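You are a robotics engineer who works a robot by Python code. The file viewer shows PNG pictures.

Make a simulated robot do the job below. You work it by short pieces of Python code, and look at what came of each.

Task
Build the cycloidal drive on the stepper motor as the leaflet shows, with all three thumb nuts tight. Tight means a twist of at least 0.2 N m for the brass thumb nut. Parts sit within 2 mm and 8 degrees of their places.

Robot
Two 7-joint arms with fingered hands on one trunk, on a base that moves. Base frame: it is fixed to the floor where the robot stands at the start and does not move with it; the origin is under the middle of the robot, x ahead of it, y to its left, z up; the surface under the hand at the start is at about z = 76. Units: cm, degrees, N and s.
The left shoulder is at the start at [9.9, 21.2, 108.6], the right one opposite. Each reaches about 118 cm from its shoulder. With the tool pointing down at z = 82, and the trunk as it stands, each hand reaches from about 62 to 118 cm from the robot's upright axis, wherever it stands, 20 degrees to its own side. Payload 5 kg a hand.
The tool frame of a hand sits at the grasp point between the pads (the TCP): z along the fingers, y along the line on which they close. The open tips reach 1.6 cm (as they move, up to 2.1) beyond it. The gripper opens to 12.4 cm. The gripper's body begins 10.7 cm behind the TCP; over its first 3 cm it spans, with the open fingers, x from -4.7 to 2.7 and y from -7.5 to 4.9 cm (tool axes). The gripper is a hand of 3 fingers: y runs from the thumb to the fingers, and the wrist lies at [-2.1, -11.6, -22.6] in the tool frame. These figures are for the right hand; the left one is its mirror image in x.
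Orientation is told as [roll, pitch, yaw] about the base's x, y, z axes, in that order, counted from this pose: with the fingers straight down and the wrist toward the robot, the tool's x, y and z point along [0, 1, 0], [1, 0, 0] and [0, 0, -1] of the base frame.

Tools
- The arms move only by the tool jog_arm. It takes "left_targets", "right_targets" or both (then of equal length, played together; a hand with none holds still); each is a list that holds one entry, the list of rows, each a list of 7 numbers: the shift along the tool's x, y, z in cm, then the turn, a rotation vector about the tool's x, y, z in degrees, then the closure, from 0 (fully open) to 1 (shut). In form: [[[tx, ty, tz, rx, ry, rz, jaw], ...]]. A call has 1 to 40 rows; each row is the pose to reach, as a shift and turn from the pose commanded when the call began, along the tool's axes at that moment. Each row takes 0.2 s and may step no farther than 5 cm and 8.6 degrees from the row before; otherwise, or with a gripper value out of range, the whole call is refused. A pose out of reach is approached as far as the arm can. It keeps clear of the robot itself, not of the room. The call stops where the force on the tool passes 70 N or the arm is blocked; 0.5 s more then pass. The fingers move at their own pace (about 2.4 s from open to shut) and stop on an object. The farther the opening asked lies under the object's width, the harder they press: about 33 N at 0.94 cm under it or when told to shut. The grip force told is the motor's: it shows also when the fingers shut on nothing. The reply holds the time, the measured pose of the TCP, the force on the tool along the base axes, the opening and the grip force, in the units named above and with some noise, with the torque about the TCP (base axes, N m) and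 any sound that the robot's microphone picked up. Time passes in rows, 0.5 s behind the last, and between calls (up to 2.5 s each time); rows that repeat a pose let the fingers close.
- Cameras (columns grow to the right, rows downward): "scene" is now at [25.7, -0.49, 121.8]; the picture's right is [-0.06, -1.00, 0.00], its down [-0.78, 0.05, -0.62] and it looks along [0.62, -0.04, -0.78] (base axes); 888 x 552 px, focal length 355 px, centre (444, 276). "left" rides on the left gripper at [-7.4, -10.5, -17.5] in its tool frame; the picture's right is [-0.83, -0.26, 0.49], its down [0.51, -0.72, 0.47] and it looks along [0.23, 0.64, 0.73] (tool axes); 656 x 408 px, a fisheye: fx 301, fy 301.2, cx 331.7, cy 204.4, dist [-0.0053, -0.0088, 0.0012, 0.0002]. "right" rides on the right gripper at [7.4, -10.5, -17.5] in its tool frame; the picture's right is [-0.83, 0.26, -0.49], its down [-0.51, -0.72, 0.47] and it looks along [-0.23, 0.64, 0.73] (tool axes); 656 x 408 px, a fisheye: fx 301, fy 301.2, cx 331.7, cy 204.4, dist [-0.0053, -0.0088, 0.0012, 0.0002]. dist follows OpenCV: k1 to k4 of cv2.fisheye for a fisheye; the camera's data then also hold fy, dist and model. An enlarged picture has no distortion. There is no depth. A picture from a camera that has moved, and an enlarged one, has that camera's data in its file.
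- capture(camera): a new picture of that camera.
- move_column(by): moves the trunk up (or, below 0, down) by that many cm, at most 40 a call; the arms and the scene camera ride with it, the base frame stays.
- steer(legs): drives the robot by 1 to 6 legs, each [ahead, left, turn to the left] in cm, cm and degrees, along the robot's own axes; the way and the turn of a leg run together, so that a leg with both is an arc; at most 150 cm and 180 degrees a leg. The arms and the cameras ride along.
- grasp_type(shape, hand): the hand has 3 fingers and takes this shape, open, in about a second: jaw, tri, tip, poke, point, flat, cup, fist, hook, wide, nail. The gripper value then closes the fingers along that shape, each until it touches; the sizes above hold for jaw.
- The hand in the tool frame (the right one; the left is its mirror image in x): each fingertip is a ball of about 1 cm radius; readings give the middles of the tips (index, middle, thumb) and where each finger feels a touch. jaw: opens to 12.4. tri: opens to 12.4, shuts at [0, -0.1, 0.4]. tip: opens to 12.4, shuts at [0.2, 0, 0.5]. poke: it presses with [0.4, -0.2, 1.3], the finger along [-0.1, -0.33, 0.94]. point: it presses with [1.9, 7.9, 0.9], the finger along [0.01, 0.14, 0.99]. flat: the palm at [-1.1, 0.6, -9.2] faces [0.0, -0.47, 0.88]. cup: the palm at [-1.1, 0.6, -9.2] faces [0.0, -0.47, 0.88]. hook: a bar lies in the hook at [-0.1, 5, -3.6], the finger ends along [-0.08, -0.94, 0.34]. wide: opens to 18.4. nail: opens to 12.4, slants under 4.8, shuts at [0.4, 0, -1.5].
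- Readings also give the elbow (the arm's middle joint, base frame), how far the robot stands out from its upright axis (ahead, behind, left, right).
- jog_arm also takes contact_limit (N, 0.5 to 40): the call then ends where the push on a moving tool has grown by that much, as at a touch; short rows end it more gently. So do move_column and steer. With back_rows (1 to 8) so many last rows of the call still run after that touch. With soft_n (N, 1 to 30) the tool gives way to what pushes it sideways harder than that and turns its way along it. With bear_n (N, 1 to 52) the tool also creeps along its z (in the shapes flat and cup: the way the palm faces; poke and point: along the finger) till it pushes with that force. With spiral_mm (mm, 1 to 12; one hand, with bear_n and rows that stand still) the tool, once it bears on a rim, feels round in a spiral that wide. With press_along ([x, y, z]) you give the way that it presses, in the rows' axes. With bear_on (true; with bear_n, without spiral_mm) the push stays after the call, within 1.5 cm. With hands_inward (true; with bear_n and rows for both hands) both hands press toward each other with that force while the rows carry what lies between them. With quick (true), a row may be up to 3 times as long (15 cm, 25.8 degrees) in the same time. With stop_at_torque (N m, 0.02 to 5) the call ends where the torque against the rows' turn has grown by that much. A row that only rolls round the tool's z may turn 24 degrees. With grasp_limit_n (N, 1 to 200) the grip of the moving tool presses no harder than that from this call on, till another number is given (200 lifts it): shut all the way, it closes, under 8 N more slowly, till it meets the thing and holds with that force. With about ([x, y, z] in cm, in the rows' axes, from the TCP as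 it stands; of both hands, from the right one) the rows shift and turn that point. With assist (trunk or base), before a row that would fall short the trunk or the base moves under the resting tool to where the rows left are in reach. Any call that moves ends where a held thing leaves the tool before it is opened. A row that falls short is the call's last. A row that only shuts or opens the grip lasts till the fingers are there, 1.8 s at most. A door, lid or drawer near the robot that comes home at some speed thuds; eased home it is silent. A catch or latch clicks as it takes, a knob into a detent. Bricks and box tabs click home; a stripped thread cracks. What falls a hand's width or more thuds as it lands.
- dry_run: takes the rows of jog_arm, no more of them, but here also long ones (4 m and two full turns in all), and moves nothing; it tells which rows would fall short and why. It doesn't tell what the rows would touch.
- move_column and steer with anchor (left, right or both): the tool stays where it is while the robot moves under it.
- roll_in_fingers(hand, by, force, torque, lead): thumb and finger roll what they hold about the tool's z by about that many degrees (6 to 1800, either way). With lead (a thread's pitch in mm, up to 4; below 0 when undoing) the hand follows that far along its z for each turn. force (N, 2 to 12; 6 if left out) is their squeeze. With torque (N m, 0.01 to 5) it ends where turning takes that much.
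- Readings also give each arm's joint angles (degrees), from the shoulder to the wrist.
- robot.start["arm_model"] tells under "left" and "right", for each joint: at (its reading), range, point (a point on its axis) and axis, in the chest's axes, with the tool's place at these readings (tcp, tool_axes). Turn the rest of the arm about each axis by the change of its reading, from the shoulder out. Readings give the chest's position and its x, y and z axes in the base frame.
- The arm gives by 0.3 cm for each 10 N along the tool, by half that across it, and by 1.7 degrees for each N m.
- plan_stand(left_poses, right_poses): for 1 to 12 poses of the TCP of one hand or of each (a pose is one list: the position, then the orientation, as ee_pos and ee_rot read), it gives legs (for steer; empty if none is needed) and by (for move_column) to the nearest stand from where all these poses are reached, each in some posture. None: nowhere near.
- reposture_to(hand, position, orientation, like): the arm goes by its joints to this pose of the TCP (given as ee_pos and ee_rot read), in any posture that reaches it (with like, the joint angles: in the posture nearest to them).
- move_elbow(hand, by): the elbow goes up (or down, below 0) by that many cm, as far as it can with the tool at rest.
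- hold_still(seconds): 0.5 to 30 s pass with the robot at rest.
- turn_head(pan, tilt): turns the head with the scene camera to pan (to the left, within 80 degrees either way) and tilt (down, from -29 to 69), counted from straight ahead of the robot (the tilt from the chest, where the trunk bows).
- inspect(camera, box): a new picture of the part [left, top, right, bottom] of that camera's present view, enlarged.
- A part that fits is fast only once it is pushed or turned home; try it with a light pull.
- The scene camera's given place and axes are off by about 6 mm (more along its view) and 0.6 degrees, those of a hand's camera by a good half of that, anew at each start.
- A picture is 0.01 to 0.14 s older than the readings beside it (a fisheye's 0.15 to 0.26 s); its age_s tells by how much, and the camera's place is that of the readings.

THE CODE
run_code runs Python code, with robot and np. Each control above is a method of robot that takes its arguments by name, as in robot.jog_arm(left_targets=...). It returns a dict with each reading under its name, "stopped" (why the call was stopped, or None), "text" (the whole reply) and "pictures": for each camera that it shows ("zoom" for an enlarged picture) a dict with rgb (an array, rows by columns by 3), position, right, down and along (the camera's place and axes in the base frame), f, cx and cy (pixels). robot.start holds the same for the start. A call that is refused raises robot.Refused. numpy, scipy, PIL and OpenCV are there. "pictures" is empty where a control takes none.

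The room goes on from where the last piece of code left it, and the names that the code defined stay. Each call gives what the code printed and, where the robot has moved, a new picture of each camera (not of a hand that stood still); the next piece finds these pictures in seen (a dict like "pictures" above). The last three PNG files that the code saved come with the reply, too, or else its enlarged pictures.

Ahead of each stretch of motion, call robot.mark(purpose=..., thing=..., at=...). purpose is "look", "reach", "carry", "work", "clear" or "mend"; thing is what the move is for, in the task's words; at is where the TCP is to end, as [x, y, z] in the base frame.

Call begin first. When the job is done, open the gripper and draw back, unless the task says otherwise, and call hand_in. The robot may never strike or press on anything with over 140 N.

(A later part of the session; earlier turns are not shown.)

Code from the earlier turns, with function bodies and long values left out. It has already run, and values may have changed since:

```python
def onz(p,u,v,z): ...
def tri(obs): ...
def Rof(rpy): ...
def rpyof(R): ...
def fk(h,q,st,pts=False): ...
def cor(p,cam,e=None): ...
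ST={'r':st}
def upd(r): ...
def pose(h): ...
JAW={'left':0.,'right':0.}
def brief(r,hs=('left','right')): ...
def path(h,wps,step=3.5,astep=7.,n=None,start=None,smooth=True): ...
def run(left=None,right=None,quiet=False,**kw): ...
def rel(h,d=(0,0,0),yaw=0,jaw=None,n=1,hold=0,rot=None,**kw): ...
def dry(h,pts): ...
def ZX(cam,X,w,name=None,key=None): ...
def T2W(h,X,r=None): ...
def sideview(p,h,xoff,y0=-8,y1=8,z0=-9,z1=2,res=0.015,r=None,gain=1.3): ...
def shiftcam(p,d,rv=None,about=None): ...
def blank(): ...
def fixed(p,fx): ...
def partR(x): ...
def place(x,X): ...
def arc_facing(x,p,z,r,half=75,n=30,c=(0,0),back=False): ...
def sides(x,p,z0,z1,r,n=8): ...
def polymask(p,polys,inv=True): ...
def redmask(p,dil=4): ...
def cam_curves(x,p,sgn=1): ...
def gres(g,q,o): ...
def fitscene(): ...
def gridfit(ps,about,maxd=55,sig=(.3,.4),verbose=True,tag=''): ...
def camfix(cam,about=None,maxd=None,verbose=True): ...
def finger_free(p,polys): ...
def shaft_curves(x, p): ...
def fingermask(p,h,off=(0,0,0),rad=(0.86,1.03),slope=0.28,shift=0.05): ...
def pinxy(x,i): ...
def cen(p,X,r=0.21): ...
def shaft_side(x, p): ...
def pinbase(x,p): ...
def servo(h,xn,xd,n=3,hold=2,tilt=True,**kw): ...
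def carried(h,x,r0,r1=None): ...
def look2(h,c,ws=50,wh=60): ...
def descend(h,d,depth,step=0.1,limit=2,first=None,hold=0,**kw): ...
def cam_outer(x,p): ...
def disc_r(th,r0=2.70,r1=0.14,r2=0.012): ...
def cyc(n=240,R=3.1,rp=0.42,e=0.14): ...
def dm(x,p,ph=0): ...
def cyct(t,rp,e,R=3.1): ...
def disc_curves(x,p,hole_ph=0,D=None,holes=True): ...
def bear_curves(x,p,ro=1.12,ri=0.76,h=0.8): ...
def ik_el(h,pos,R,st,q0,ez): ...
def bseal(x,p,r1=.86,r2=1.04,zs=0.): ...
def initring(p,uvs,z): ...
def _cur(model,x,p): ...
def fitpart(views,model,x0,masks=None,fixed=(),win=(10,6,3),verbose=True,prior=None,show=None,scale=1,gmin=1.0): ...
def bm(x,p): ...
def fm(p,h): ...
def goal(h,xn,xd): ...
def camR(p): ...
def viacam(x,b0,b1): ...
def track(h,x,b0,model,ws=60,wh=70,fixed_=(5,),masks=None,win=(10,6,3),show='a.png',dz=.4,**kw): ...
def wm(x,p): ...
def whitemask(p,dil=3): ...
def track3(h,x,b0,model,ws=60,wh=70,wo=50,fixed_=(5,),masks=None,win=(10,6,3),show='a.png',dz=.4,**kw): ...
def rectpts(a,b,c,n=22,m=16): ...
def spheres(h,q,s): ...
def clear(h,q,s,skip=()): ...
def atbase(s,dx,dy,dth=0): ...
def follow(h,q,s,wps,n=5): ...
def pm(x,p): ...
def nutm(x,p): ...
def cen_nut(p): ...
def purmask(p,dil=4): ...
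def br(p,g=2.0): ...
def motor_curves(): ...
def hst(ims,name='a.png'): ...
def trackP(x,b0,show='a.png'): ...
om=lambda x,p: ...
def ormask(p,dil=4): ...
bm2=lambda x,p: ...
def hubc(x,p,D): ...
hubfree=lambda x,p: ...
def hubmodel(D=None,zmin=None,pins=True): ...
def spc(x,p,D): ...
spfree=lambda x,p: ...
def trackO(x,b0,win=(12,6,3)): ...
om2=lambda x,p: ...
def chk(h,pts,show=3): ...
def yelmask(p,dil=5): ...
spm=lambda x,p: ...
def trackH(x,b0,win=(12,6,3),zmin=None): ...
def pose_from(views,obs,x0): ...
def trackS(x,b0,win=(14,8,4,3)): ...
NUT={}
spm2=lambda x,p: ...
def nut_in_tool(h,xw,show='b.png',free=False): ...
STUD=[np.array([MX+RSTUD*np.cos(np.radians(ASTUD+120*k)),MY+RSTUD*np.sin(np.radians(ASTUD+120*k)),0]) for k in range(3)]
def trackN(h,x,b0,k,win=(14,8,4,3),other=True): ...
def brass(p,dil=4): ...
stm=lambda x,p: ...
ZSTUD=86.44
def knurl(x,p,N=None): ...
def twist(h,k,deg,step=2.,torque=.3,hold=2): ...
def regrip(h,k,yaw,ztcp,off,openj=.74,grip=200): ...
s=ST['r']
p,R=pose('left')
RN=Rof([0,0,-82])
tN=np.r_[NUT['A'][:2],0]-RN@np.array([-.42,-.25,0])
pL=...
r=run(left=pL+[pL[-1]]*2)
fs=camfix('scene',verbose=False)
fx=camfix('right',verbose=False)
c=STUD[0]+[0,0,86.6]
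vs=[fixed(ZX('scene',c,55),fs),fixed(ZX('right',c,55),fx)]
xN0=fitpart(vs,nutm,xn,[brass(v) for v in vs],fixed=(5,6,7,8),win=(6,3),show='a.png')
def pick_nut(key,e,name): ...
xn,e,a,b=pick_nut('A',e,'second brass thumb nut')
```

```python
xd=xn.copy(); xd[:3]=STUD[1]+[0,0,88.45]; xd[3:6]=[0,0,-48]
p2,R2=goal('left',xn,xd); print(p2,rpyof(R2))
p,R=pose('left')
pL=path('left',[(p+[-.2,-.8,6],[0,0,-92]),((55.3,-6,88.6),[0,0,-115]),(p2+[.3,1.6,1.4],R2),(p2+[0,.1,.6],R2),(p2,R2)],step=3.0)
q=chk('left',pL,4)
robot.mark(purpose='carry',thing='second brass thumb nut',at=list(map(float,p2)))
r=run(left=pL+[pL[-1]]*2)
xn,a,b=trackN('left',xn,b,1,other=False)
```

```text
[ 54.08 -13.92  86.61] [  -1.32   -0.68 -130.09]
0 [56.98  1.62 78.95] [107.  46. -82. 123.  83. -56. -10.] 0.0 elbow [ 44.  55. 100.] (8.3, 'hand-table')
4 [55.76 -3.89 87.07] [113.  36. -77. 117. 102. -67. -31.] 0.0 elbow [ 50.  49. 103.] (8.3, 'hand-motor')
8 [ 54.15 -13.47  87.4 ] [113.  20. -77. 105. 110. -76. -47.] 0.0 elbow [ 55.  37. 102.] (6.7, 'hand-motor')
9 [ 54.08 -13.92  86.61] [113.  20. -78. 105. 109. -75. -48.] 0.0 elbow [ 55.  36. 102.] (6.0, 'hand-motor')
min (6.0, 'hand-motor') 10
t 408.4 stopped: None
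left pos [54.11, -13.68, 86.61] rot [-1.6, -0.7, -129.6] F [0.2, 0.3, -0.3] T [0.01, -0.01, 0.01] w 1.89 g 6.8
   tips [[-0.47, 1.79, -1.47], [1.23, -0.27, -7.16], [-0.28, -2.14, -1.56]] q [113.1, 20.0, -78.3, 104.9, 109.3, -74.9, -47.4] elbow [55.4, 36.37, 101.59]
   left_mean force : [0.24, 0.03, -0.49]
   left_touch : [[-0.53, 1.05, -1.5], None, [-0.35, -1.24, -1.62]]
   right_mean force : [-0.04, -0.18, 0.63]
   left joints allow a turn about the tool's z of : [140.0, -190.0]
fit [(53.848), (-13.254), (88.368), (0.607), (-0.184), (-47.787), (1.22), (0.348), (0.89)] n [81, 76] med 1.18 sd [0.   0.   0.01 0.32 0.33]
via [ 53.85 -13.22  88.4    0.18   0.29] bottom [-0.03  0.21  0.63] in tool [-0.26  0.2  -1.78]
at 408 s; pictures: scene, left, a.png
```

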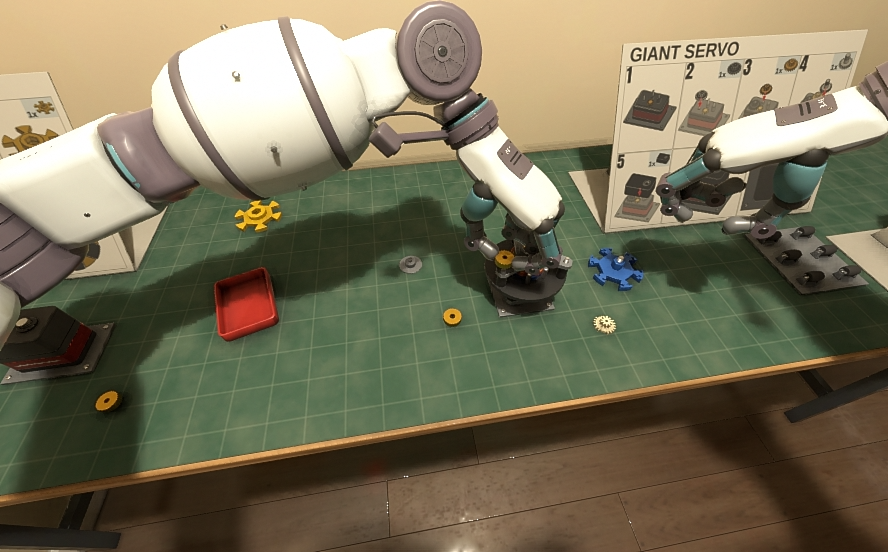

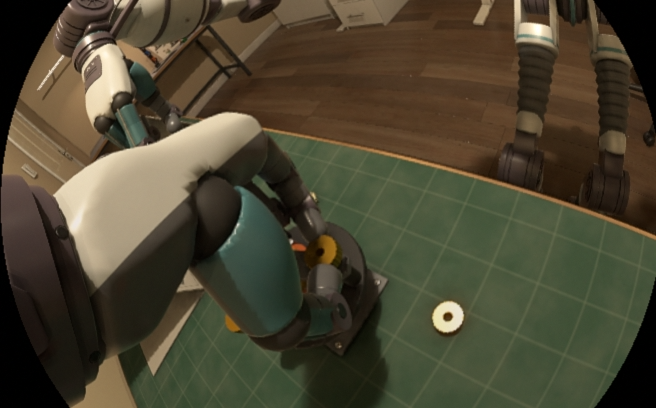

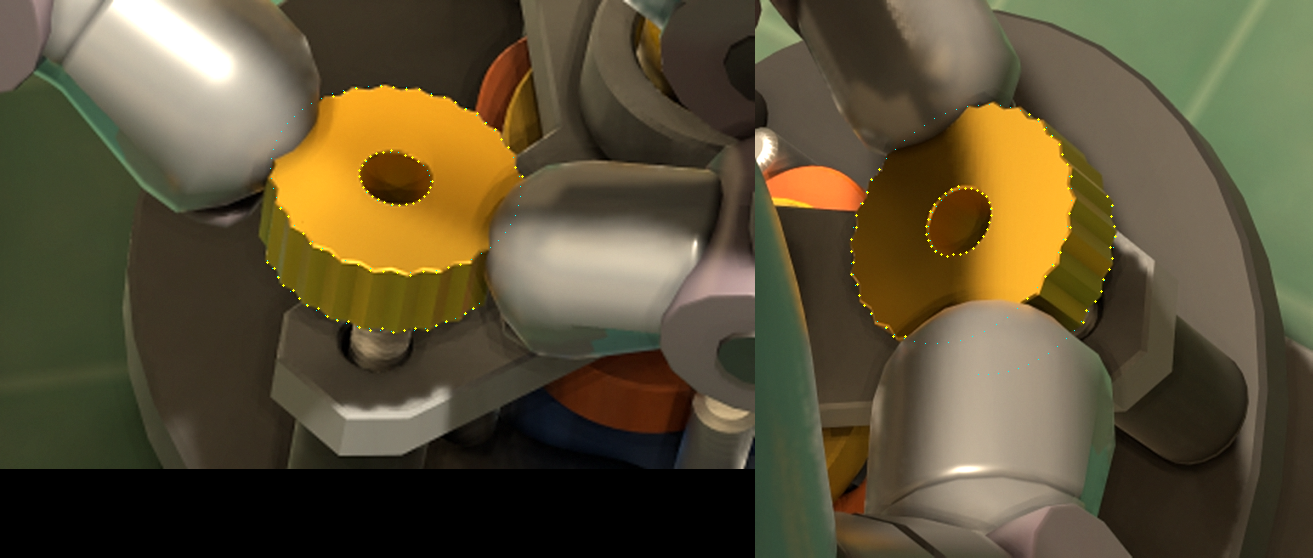

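```python
def seat_nut(k,xn,b,name,other=False):
    for it in range(3):
        e=place(xn,[0,0,-1.3])-STUD[k]-[0,0,ZSTUD]
        if np.hypot(*e[:2])<.09 and e[2]<.4: break
        d=np.r_[-e[:2]*(.72 if it==0 else .5),-max(e[2]-.2,0)]
        robot.mark(purpose='carry',thing=name,at=list(map(float,pose('left')[0]+d)))
        rel('left',d,n=2 if it==0 else 1,hold=2,quiet=True)
        xn,a,b=trackN('left',xn,b,k,win=(8,4,3),other=other)
    e=place(xn,[0,0,-1.3])-STUD[k]-[0,0,ZSTUD]
    if np.hypot(*e[:2])<.11 and np.hypot(*xn[3:5])<3.5:
        robot.mark(purpose='carry',thing=name,at=list(map(float,pose('left')[0]-[0,0,e[2]+.37])))
        descend('left',-e[:2]*.5,e[2]+.55,step=.09,limit=2,first=[.05],hold=1)
        xn,a,b=trackN('left',xn,b,k,win=(10,6,3),other=other)
    return xn,b
xn,b=seat_nut(1,xn,b,'second brass thumb nut')
```

```text
fit [(53.946), (-13.45), (88.042), (0.437), (-0.152), (-47.721), (1.22), (0.348), (0.89)] n [83, 71] med 1.01 sd [0.   0.   0.01 0.28 0.36]
via [ 53.94 -13.45  88.05   0.51  -0.29] bottom [0.07 0.01 0.3 ] in tool [-0.22 -0.06 -1.68]
t 411.8 stopped: stopped in row 9 (left hand): the force on the tool changed by as much as was asked; the commanded pose now lies on the row's line, as far along as the tool got
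left pos [54.28, -13.97, 85.59] rot [-1.5, -0.8, -129.7] F [-0.4, 0.9, -0.5] T [-0.03, -0.02, -0.01] w 1.88 g 7.3
   tips [[-0.47, 1.79, -1.47], [1.23, -0.27, -7.16], [-0.31, -2.1, -1.73]] q [112.4, 19.8, -78.6, 104.5, 108.5, -74.6, -47.8] elbow [54.94, 36.34, 101.11]
   left_touch : [[-0.58, 1.17, -1.54], None, [-0.35, -1.26, -1.7]]
   left joints allow a turn about the tool's z of : [140.0, -190.0]
   stopped in row 9 (left hand) : the force on the tool changed by as much as was asked; the commanded pose now lies on the row's line, as far along as the tool got
fit [(53.893), (-13.459), (87.426), (-0.535), (-0.504), (-47.719), (1.22), (0.348), (0.89)] n [84, 69] med 1.07 sd [0.   0.   0.01 0.28 0.29]
via [ 53.96 -13.51  87.42   0.4   -0.18] bottom [ 0.03 -0.01 -0.31] in tool [-0.39  0.   -1.72]
at 412 s; pictures: scene, left, a.png
```

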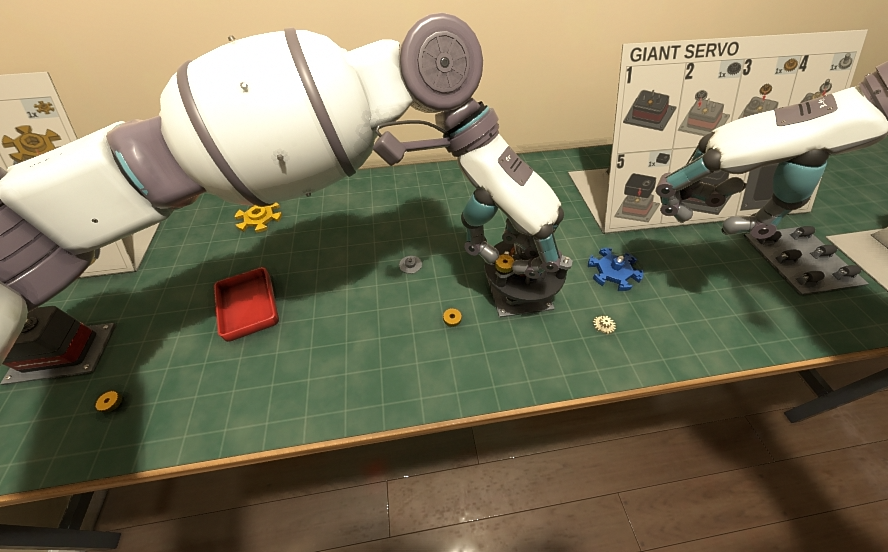

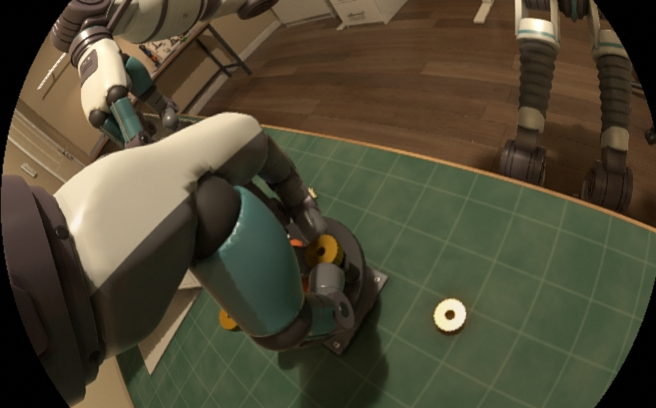

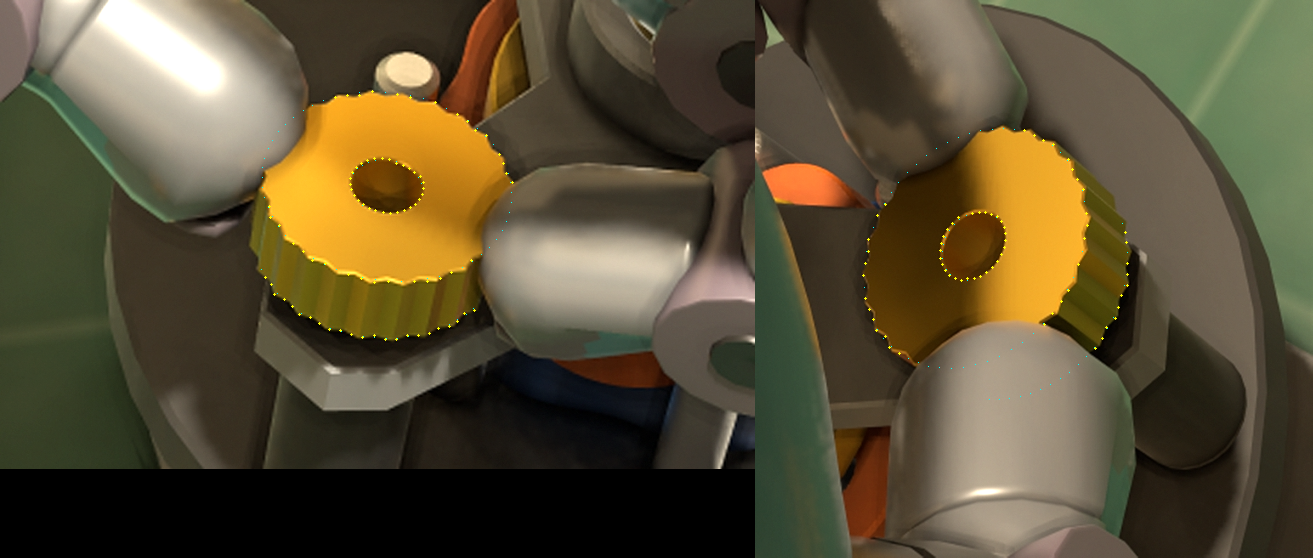

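```python
robot.mark(purpose='work',thing='second brass thumb nut',at=list(map(float,pose('left')[0]-[0,0,.4])))
r=upd(robot.roll_in_fingers(hand='left',by=940,lead=1.5,force=7,torque=0.1)); brief(r,['left'])
JAW['left']=1-r['left_width']/12.4
x0=xn.copy(); x0[2]=87.08
xn,a,b=trackN('left',x0,None,1,win=(14,8,3),other=False)
```

```text
t 469.2 stopped: None
left pos [54.17, -13.96, 85.25] rot [-1.5, -0.8, -129.7] F [-0.1, 0.3, -0.3] T [-0.02, 0.02, -0.01] w 2.76 g 0.1
   tips [[-0.61, 2.35, -1.36], [1.19, -0.42, -6.14], [-0.35, -2.41, -1.53]] q [112.1, 19.7, -78.8, 104.5, 108.2, -74.5, -47.8] elbow [54.79, 36.09, 101.18]
   fingers rolled : 938.0
   strokes : 29
fit [(53.89), (-13.453), (87.085), (0.003), (-0.508), (-47.719), (1.22), (0.348), (0.89)] n [91, 84] med 1.0 sd [0.   0.   0.   0.27 0.27]
via [ 53.89 -13.46  87.08  -0.53  -0.5 ] bottom [ 0.02  0.   -0.66] in tool [-0.42  0.01 -1.71]
at 469 s; pictures: scene, left, a.png
```

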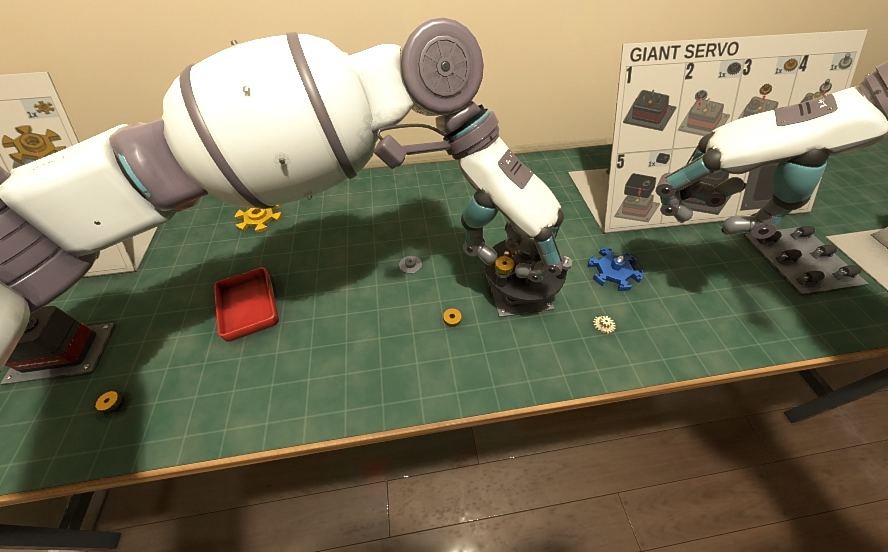

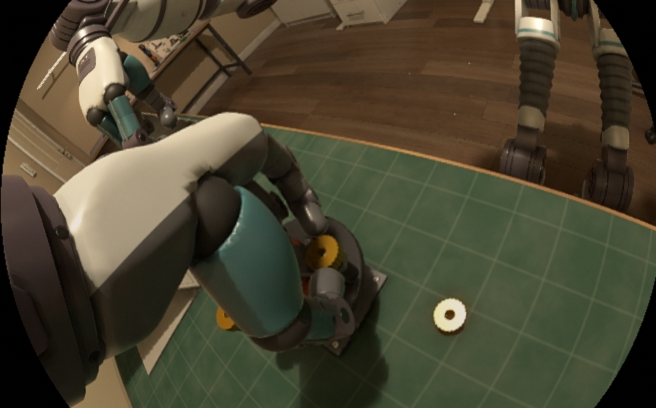

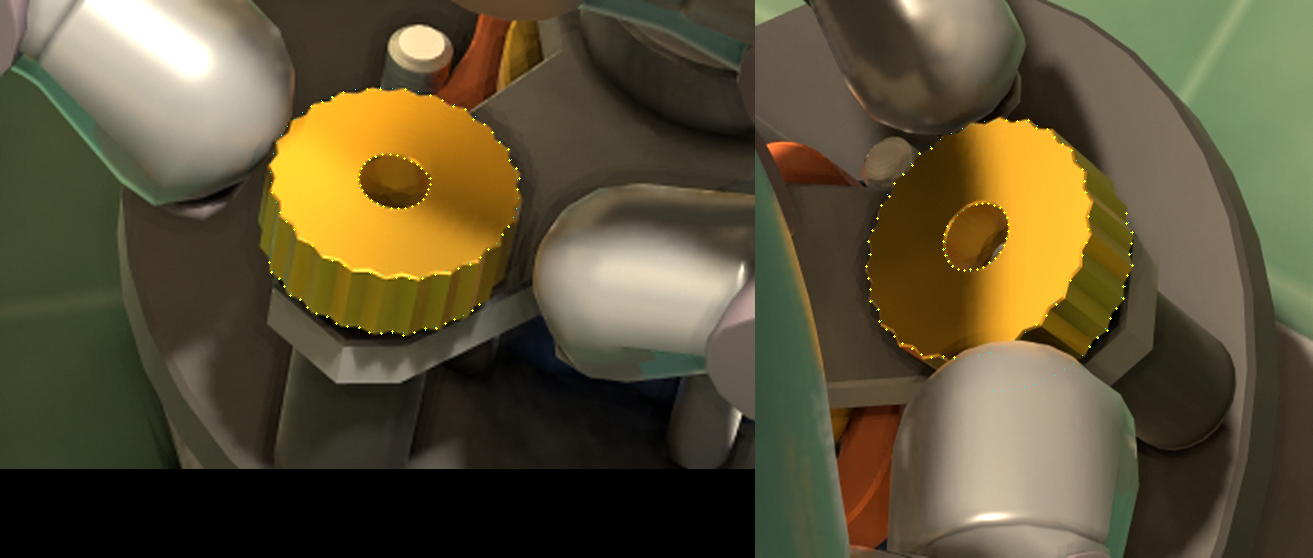

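```python
r=upd(robot.roll_in_fingers(hand='left',by=230,lead=1.3,force=12,torque=0.1)); brief(r,['left'])
JAW['left']=1-r['left_width']/12.4
xn,a,b=trackN('left',xn,None,1,win=(10,6,3),other=False); print(knurl(xn,a,24))
```

```text
t 490.0 stopped: None
left pos [54.13, -13.95, 85.17] rot [-1.5, -0.8, -129.7] F [-0.2, 0.2, 0.6] T [0.01, 0.01, -0.01] w 2.7 g 0.1
   tips [[-0.5, 2.39, -1.4], [1.33, -0.33, -6.04], [-0.35, -2.41, -1.53]] q [112.0, 19.7, -78.8, 104.5, 108.1, -74.4, -47.9] elbow [55.0, 36.33, 101.04]
   left_mean force : [0.81, 0.0, 0.16]
   right_mean force : [-0.01, 0.14, 0.05]
   fingers rolled : 229.0
   strokes : 9
fit [(53.889), (-13.449), (87.038), (0.274), (-0.517), (-47.719), (1.22), (0.348), (0.89)] n [89, 79] med 0.93 sd [0.   0.   0.01 0.24 0.29]
via [ 53.89 -13.45  87.09   0.    -0.51] bottom [ 0.02  0.01 -0.7 ] in tool [-0.34 -0.03 -1.83]
-4.67
at 490 s; pictures: scene, a.png
```

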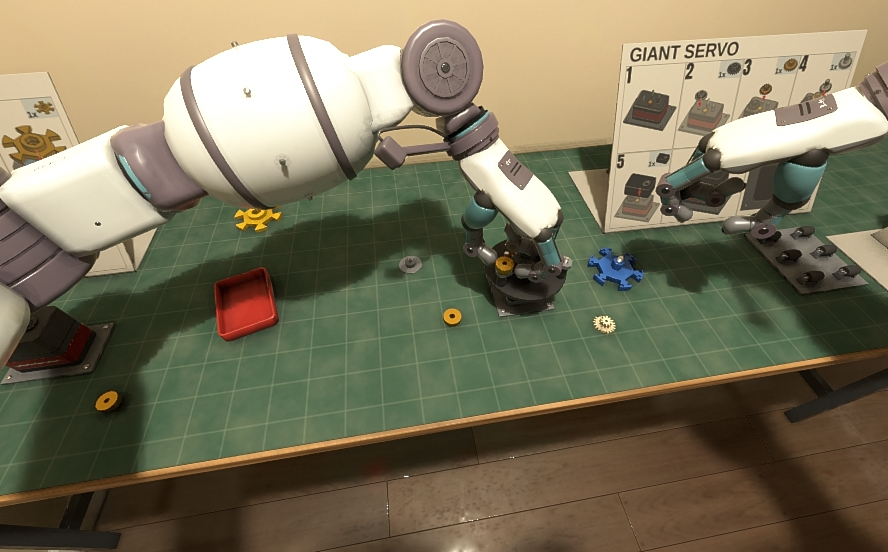

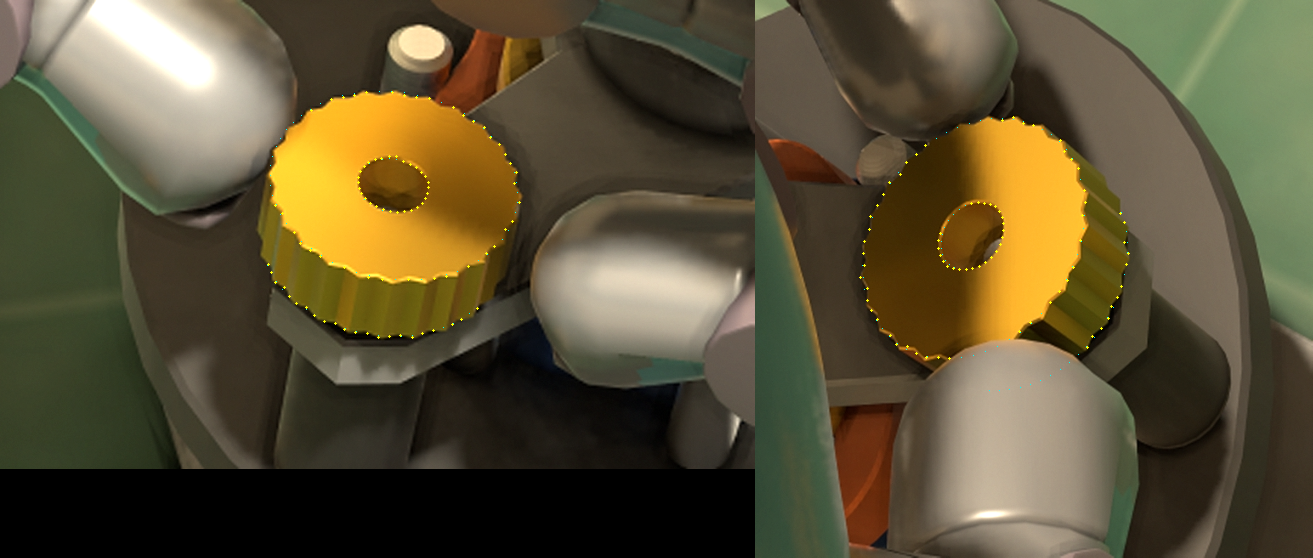

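```python
s=ST['r']
for yw in (-55,-45,-35,-20):
    q,c,e=follow('left',s['left_joint angles'],s,[((54,-10,91),-115),((50,20,90),(yw-115)/2),((49.5,38.5,84),yw),((50.8,41,75.6),yw)]); print('L',yw,q.round(0),c,e,fk('left',q,s,True)[2][3].round(0))
YD=-42; RN=Rof([0,0,YD]); tN=np.r_[NUT['D'][:2],0]-RN@np.array([-.42,-.25,0])
p,R=pose('left')
pL=[(p+[0,0,.1],R,.74),(p+[0,0,.9],R,.73),(p+[0,0,2.6],R,.73)]
JAW['left']=.73
pL+=path('left',[((53,-6,90),[0,0,-115]),((50.5,20,89),[0,0,-68]),(tN+[-.6,-3,84],RN),(tN+[0,-.3,79.5],RN),(tN+[0,0,77.2],RN)],step=3.8,start=(pL[-1][0],R))
q=chk('left',pL,3); r_=dry('left',pL); blank()
```

```text
L -55 [100.  96. -84. 127. 101. -40. -34.] (1.9, 'hand-box') 0.0 [  9.  72. 112.]
L -45 [100.  97. -86. 130.  90. -36. -17.] (2.3, 'hand-box') 0.0 [  8.  72. 112.]
L -35 [100.  98. -87. 133.  76. -35.   3.] (1.9, 'hand-box') 0.0 [  7.  72. 112.]
L -20 [101.  99. -89. 137.  56. -39.  32.] (1.5, 'hand-box') 0.0 [  7.  71. 112.]
0 [ 54.13 -13.95  85.27] [112.  20. -79. 105. 108. -74. -48.] 0.0 elbow [ 55.  36. 101.] (4.7, 'hand-motor')
3 [ 53.88 -12.2   88.26] [114.  22. -77. 108. 109. -74. -44.] 0.0 elbow [ 55.  39. 103.] (7.4, 'hand-motor')
6 [52.57 -1.55 89.83] [114.  40. -75. 123. 103. -67. -27.] 0.0 elbow [ 48.  51. 104.] (12.1, 'hand-motor')
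9 [51.52  9.37 89.41] [112.  58. -74. 133.  97. -62. -14.] 0.0 elbow [ 38.  62. 106.] (17.7, 'fore-box')
12 [50.5  20.28 88.92] [111.  76. -73. 139.  93. -58.  -6.] 0.0 elbow [ 25.  69. 108.] (18.3, 'hand-table')
15 [50.42 30.85 85.98] [107.  91. -76. 138.  91. -50.  -6.] 0.0 elbow [ 13.  72. 111.] (13.2, 'hand-box')
18 [50.77 39.81 80.95] [103.  99. -81. 134.  89. -42.  -9.] 0.0 elbow [  6.  71. 113.] (4.2, 'hand-box')
20 [50.97 40.98 77.2 ] [101.  98. -85. 131.  87. -38. -11.] 0.0 elbow [  7.  72. 112.] (1.9, 'hand-box')
min (1.9, 'hand-box') 21
every row is in reach
left fingertips at the last pose, as now bent (base frame): [[52.6, 39.0, 78.6], [51.7, 42.2, 83.3], [49.1, 42.4, 78.8]]
at 490 s; pictures: scene, z.png
```

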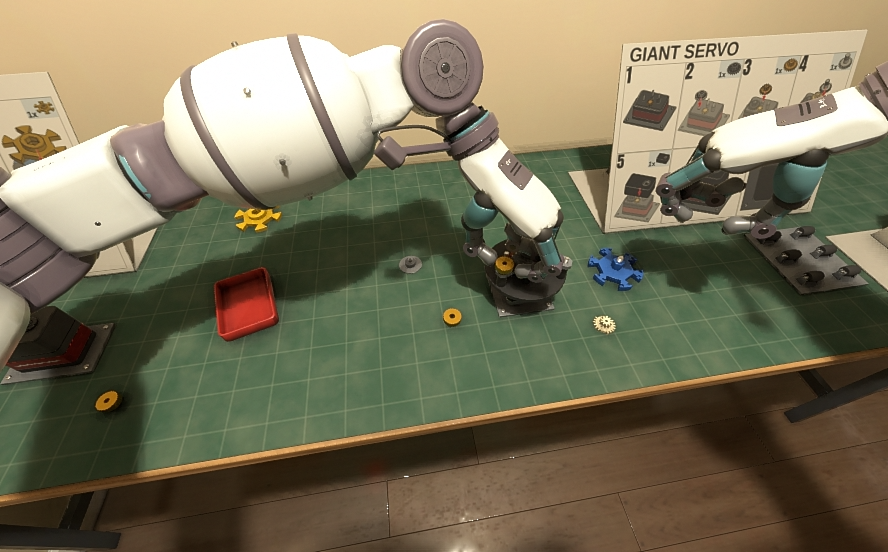

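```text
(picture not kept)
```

```python
YD=-48; RN=Rof([0,0,YD]); tN=np.r_[NUT['D'][:2],0]-RN@np.array([-.42,-.25,0])
sc=cor(robot.capture(camera='scene')['pictures']['scene'],'scene'); print([onz(sc,*uv).round(1) for uv in ((87,366,76.4),(108,322,76.4),(70,357,76.4))])
p,R=pose('left')
pL=[(p+[0,0,.1],R,.74),(p+[0,0,.9],R,.73),(p+[0,0,2.6],R,.73)]
pL+=path('left',[((54.5,-6,90),[0,0,-118]),((54.5,20,89),[0,0,-85]),(tN+[0,-4,85],[0,0,-55]),(tN+[0,-.4,79.8],RN),(tN+[0,0,77.2],RN)],step=3.8,start=(pL[-1][0],R))
q=chk('left',pL,3)
robot.mark(purpose='reach',thing='third brass thumb nut',at=list(map(float,tN+[0,0,77.2])))
r=run(left=pL+[pL[-1]]*2)
x,e,a,b=nut_in_tool('left',NUT['D'])
```

```text
[array([57.1, 46.2, 76.4]), array([64.4, 45.9, 76.4]), array([59.2, 49.2, 76.4])]
0 [ 54.13 -13.95  85.27] [112.  20. -79. 105. 108. -74. -48.] 0.0 elbow [ 55.  36. 101.] (4.7, 'hand-motor')
3 [ 54.21 -12.18  88.27] [114.  22. -77. 107. 109. -75. -45.] 0.0 elbow [ 55.  38. 103.] (7.4, 'hand-motor')
6 [54.5  -1.41 89.82] [114.  38. -75. 118. 107. -70. -35.] 0.0 elbow [ 49.  50. 104.] (12.0, 'hand-motor')
9 [54.5   9.61 89.4 ] [112.  54. -73. 126. 105. -67. -31.] 0.0 elbow [ 40.  60. 105.] (16.0, 'fore-box')
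12 [54.38 20.59 88.86] [110.  70. -72. 129. 106. -63. -30.] 0.0 elbow [ 29.  68. 107.] (18.1, 'fore-box')
15 [52.19 31.11 86.38] [106.  87. -73. 132. 103. -55. -25.] 0.0 elbow [ 16.  71. 110.] (12.4, 'hand-box')
18 [50.98 39.73 80.96] [102.  98. -79. 131.  97. -43. -22.] 0.0 elbow [  7.  72. 113.] (4.4, 'hand-box')
20 [50.98 40.93 77.2 ] [ 99.  97. -82. 130.  94. -39. -22.] 0.0 elbow [  8.  72. 112.] (2.2, 'hand-box')
min (2.2, 'hand-box') 21
t 494.8 stopped: None
left pos [51.15, 40.92, 77.12] rot [0.1, 0.3, -48.1] F [0.3, 0.4, -0.1] T [0.04, 0.01, -0.02] w 3.23 g 0.0
   tips [[-0.47, 2.57, -1.44], [1.36, -0.48, -5.74], [-0.31, -2.66, -1.68]] q [95.8, 97.4, -78.6, 129.5, 94.8, -38.8, -22.1] elbow [8.02, 71.41, 112.55]
   left_mean force : [0.29, -0.18, -0.06]
   right_mean force : [0.26, -0.11, -0.1]
   left joints allow a turn about the tool's z of : [180.0, -60.0]
fit [(50.499), (40.828), (77.39), (0.0), (0.0), (0.0), (1.22), (0.348), (0.89)] n [100, 89] med 1.13 sd [0. 0.]
nut in tool [-0.63 -0.24 -0.25] raw [-0.55 -0.37 -0.27]
at 495 s; pictures: scene, left, b.png
```

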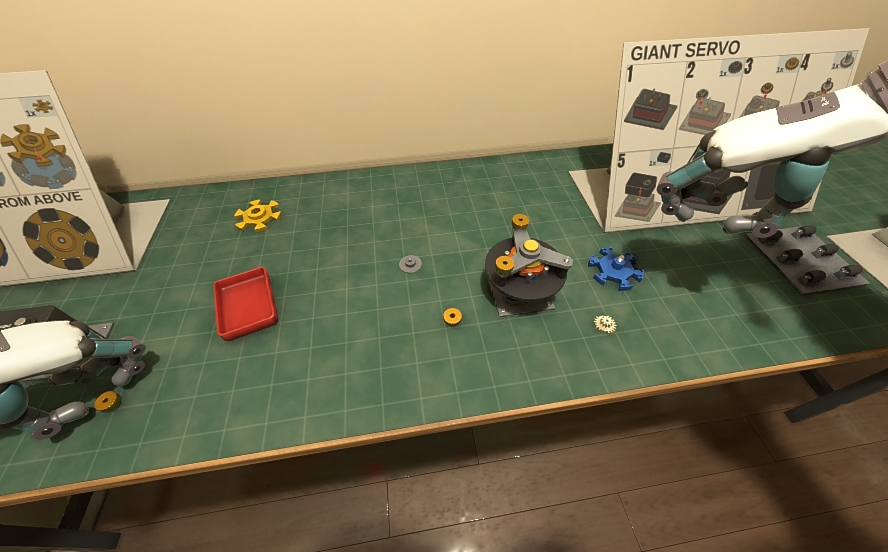

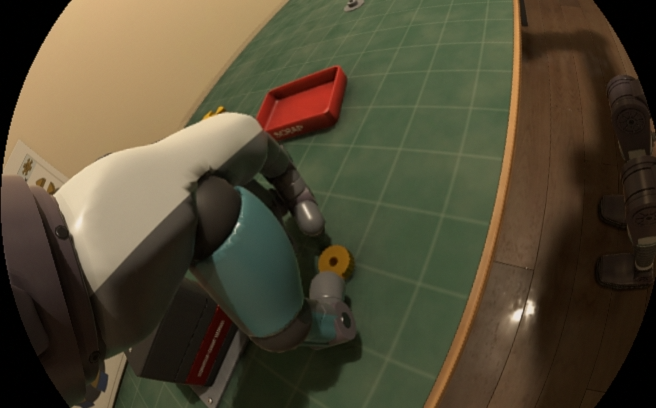

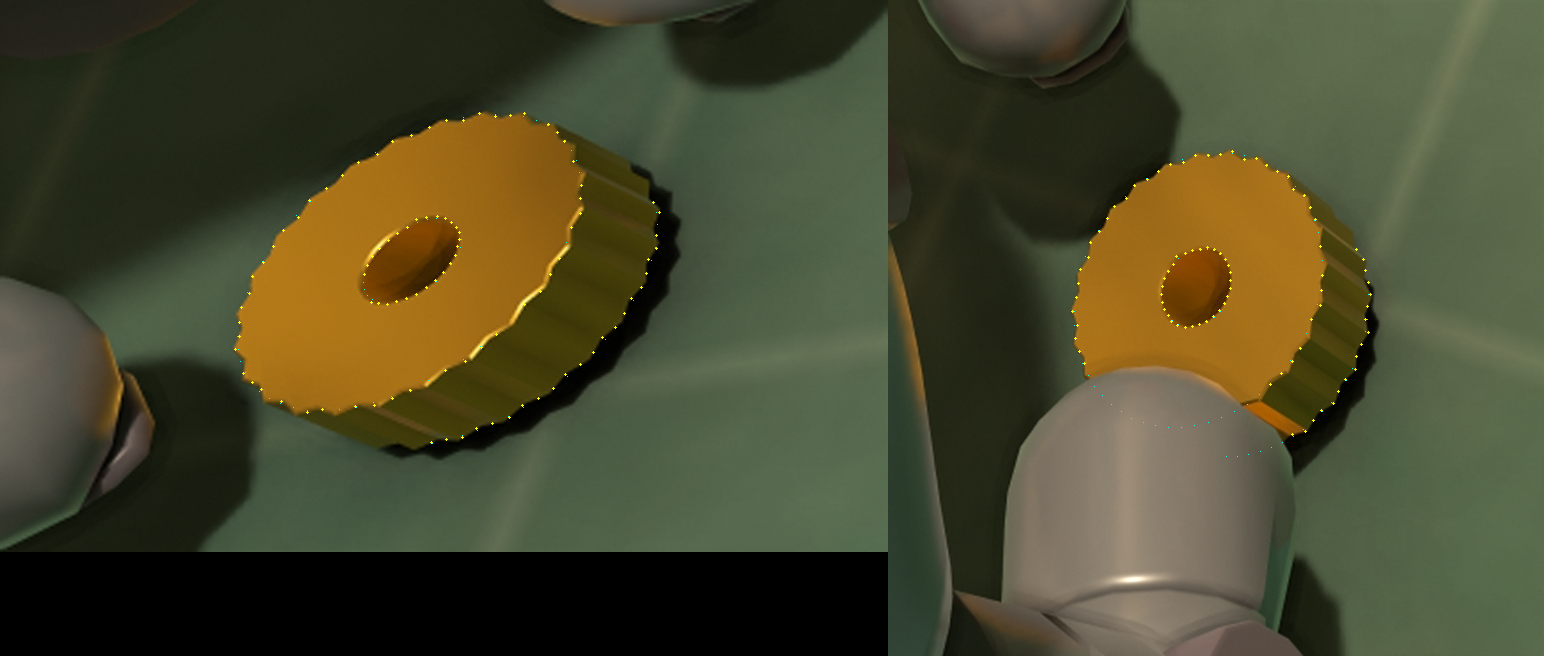

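```python
xn,e,a,b=pick_nut('D',np.array([-.5,-.17,-.25]),'third brass thumb nut')
```

```text
[50.75, 40.97, 75.56] stopped in row 8 (left hand): the force on the tool changed by as much as was asked; the commanded pose now lies on the row's line, as far along as the tool got
fit [(50.496), (40.828), (77.39), (0.0), (0.0), (0.0), (1.22), (0.348), (0.89)] n [105, 96] med 1.07 sd [0. 0.]
nut in tool [-0.36  0.3  -1.73] raw [-0.28 -0.07 -1.83]
t 499.8 stopped: None
left pos [50.9, 40.83, 77.49] rot [0.1, 0.3, -48.1] F [0.5, 0.2, -0.4] T [-0.01, -0.02, -0.01] w 2.17 g 6.9
   tips [[-0.53, 2.0, -1.51], [1.31, -0.17, -7.04], [-0.25, -2.02, -1.77]] q [95.1, 97.9, -77.6, 130.2, 94.8, -38.9, -21.7] elbow [7.55, 71.49, 112.7]
   left_mean force : [0.22, -0.21, -0.28]
   left_touch : [[-0.42, 1.32, -1.51], None, [-0.44, -1.21, -1.65]]
   right_mean force : [-0.32, -0.04, -0.17]
   left joints allow a turn about the tool's z of : [180.0, -50.0]
fit [(50.496), (40.737), (79.436), (3.401), (-0.119), (0.0), (1.22), (0.348), (0.89)] n [17, 17] med 0.69 sd [0.01 0.01 0.01 1.15 0.36]
nut in tool [-0.37  0.09 -1.74] raw [-0.36 -0.21 -1.95]
at 500 s; pictures: scene, left, b.png
```

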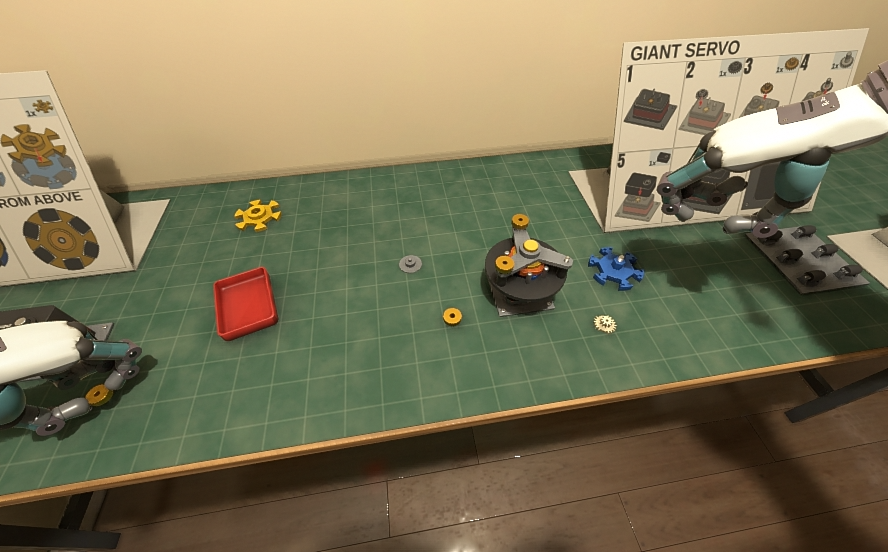

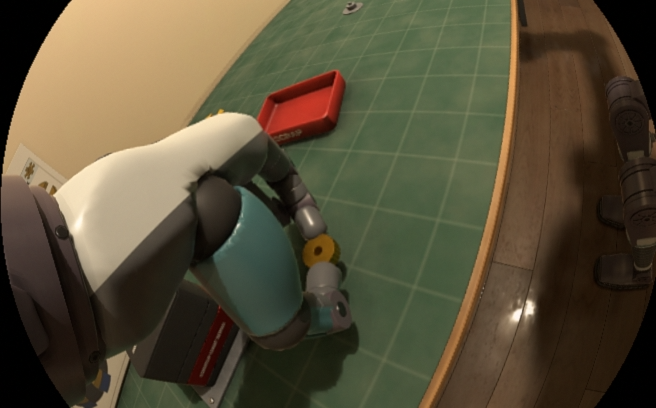

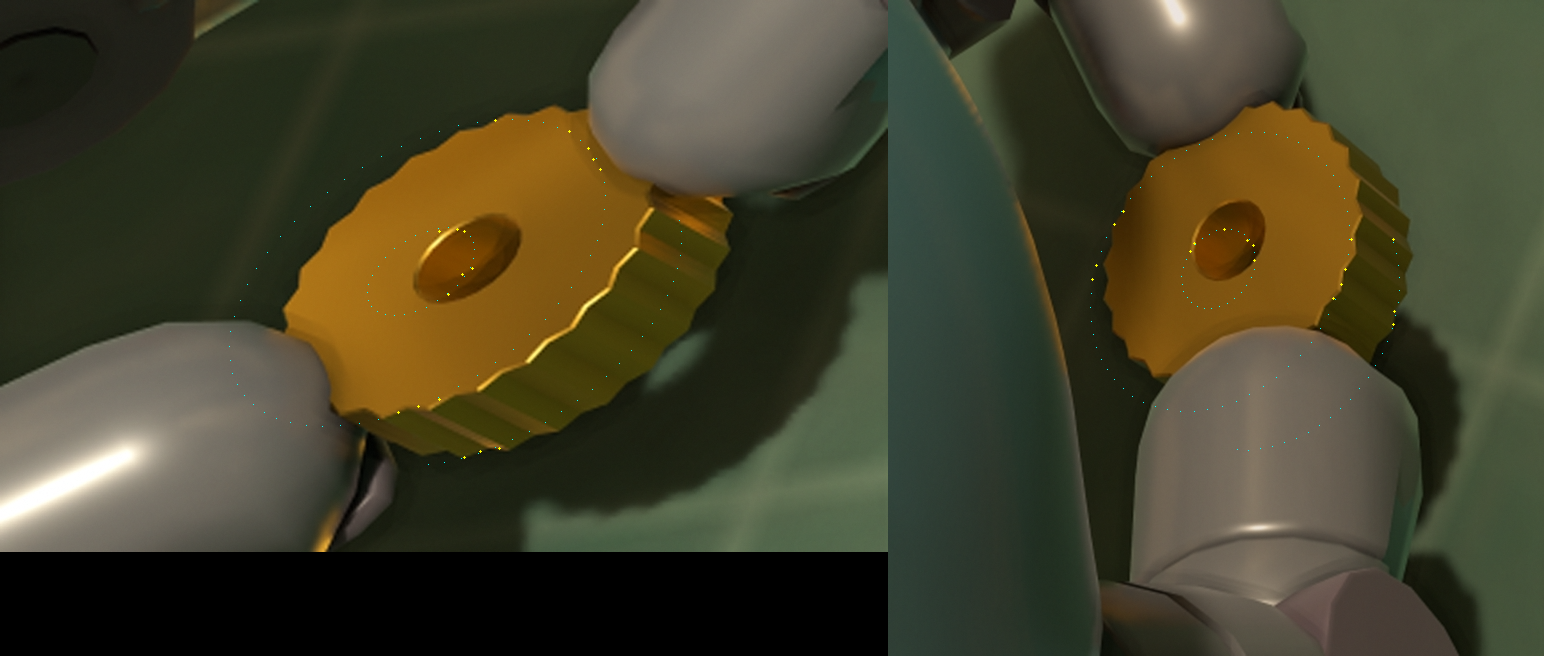

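```python
x0=xn.copy(); x0[:3]=tri([(a,467,258),(b,340,241)])[0]; x0[3:5]=0
xn=fitpart([a,b],nutm,x0,[brass(a),brass(b)],fixed=(5,6,7,8),win=(10,6,3),show='b.png')
assert np.hypot(*xn[3:5])<6
xd=xn.copy(); xd[:3]=STUD[2]+[0,0,88.45]; xd[3:6]=[0,0,-14]
p2,R2=goal('left',xn,xd); print(p2,rpyof(R2))
p,R=pose('left')
pL=path('left',[(p+[0,-2,5],R),((54.5,20,89),[0,0,-72]),((54,-8,90.5),[0,0,-66]),(p2+[0,3.5,2.6],R2),(p2+[0,.2,.7],R2),(p2,R2)],step=3.8)
q=chk('left',pL,4)
robot.mark(purpose='carry',thing='third brass thumb nut',at=list(map(float,p2)))
r=run(left=pL+[pL[-1]]*2)
xn,a,b=trackN('left',xn,b,2,other=True,win=(18,10,5,3))
```

```text
fit [(50.554), (40.471), (79.356), (1.796), (0.789), (0.0), (1.22), (0.348), (0.89)] n [86, 83] med 1.32 sd [0.   0.   0.   0.22 0.25]
[ 53.78 -22.25  86.58] [ -0.51  -1.56 -62.09]
0 [50.9  40.14 79.21] [ 96.  98. -76. 131.  95. -41. -20.] 0.0 elbow [  8.  71. 113.] (3.3, 'hand-box')
4 [52.91 28.3  86.13] [103.  84. -69. 134.  96. -54. -15.] 0.0 elbow [ 18.  71. 109.] (14.1, 'hand-box')
8 [54.39 14.09 89.32] [109.  64. -69. 134.  90. -62.  -2.] 0.0 elbow [ 33.  65. 105.] (17.8, 'fore-box')
12 [54.13 -0.74 90.11] [112.  43. -73. 132.  76. -68.  21.] 0.0 elbow [ 46.  54. 103.] (12.9, 'upper-box')
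16 [ 53.85 -15.51  89.58] [114.  24. -77. 125.  63. -72.  38.] 0.0 elbow [ 54.  39. 102.] (9.3, 'hand-motor')
19 [ 53.78 -22.25  86.58] [112.  15. -80. 119.  57. -72.  42.] 0.0 elbow [ 56.  33. 100.] (5.7, 'hand-motor')
min (3.3, 'hand-box') 20
t 504.5 stopped: None
left pos [53.62, -22.19, 86.95] rot [-0.5, -1.9, -62.2] F [1.1, 0.3, -0.4] T [0.03, 0.0, -0.04] w 2.08 g 7.1
   tips [[-0.53, 2.0, -1.51], [1.31, -0.17, -7.04], [-0.25, -2.02, -1.77]] q [112.4, 15.5, -79.9, 119.8, 57.3, -71.7, 42.2] elbow [56.0, 32.72, 100.47]
   left_mean force : [0.22, -0.36, -0.79]
   left_touch : [[-0.31, 1.29, -1.57], None, [-0.36, -1.21, -1.58]]
   right_mean force : [0.47, -0.17, -0.22]
   left joints allow a turn about the tool's z of : [210.0, -140.0]
fit [(53.225), (-22.301), (88.765), (-0.668), (-0.493), (-13.958), (1.22), (0.348), (0.89)] n [27, 75, 89] med 1.09 sd [0.   0.   0.   0.33 0.25]
via [ 53.22 -22.31  88.79  -0.27  -0.03] bottom [-0.11  0.13  1.02] in tool [-0.43  0.25 -1.68]
at 505 s; pictures: scene, left, b.png, a.png
```

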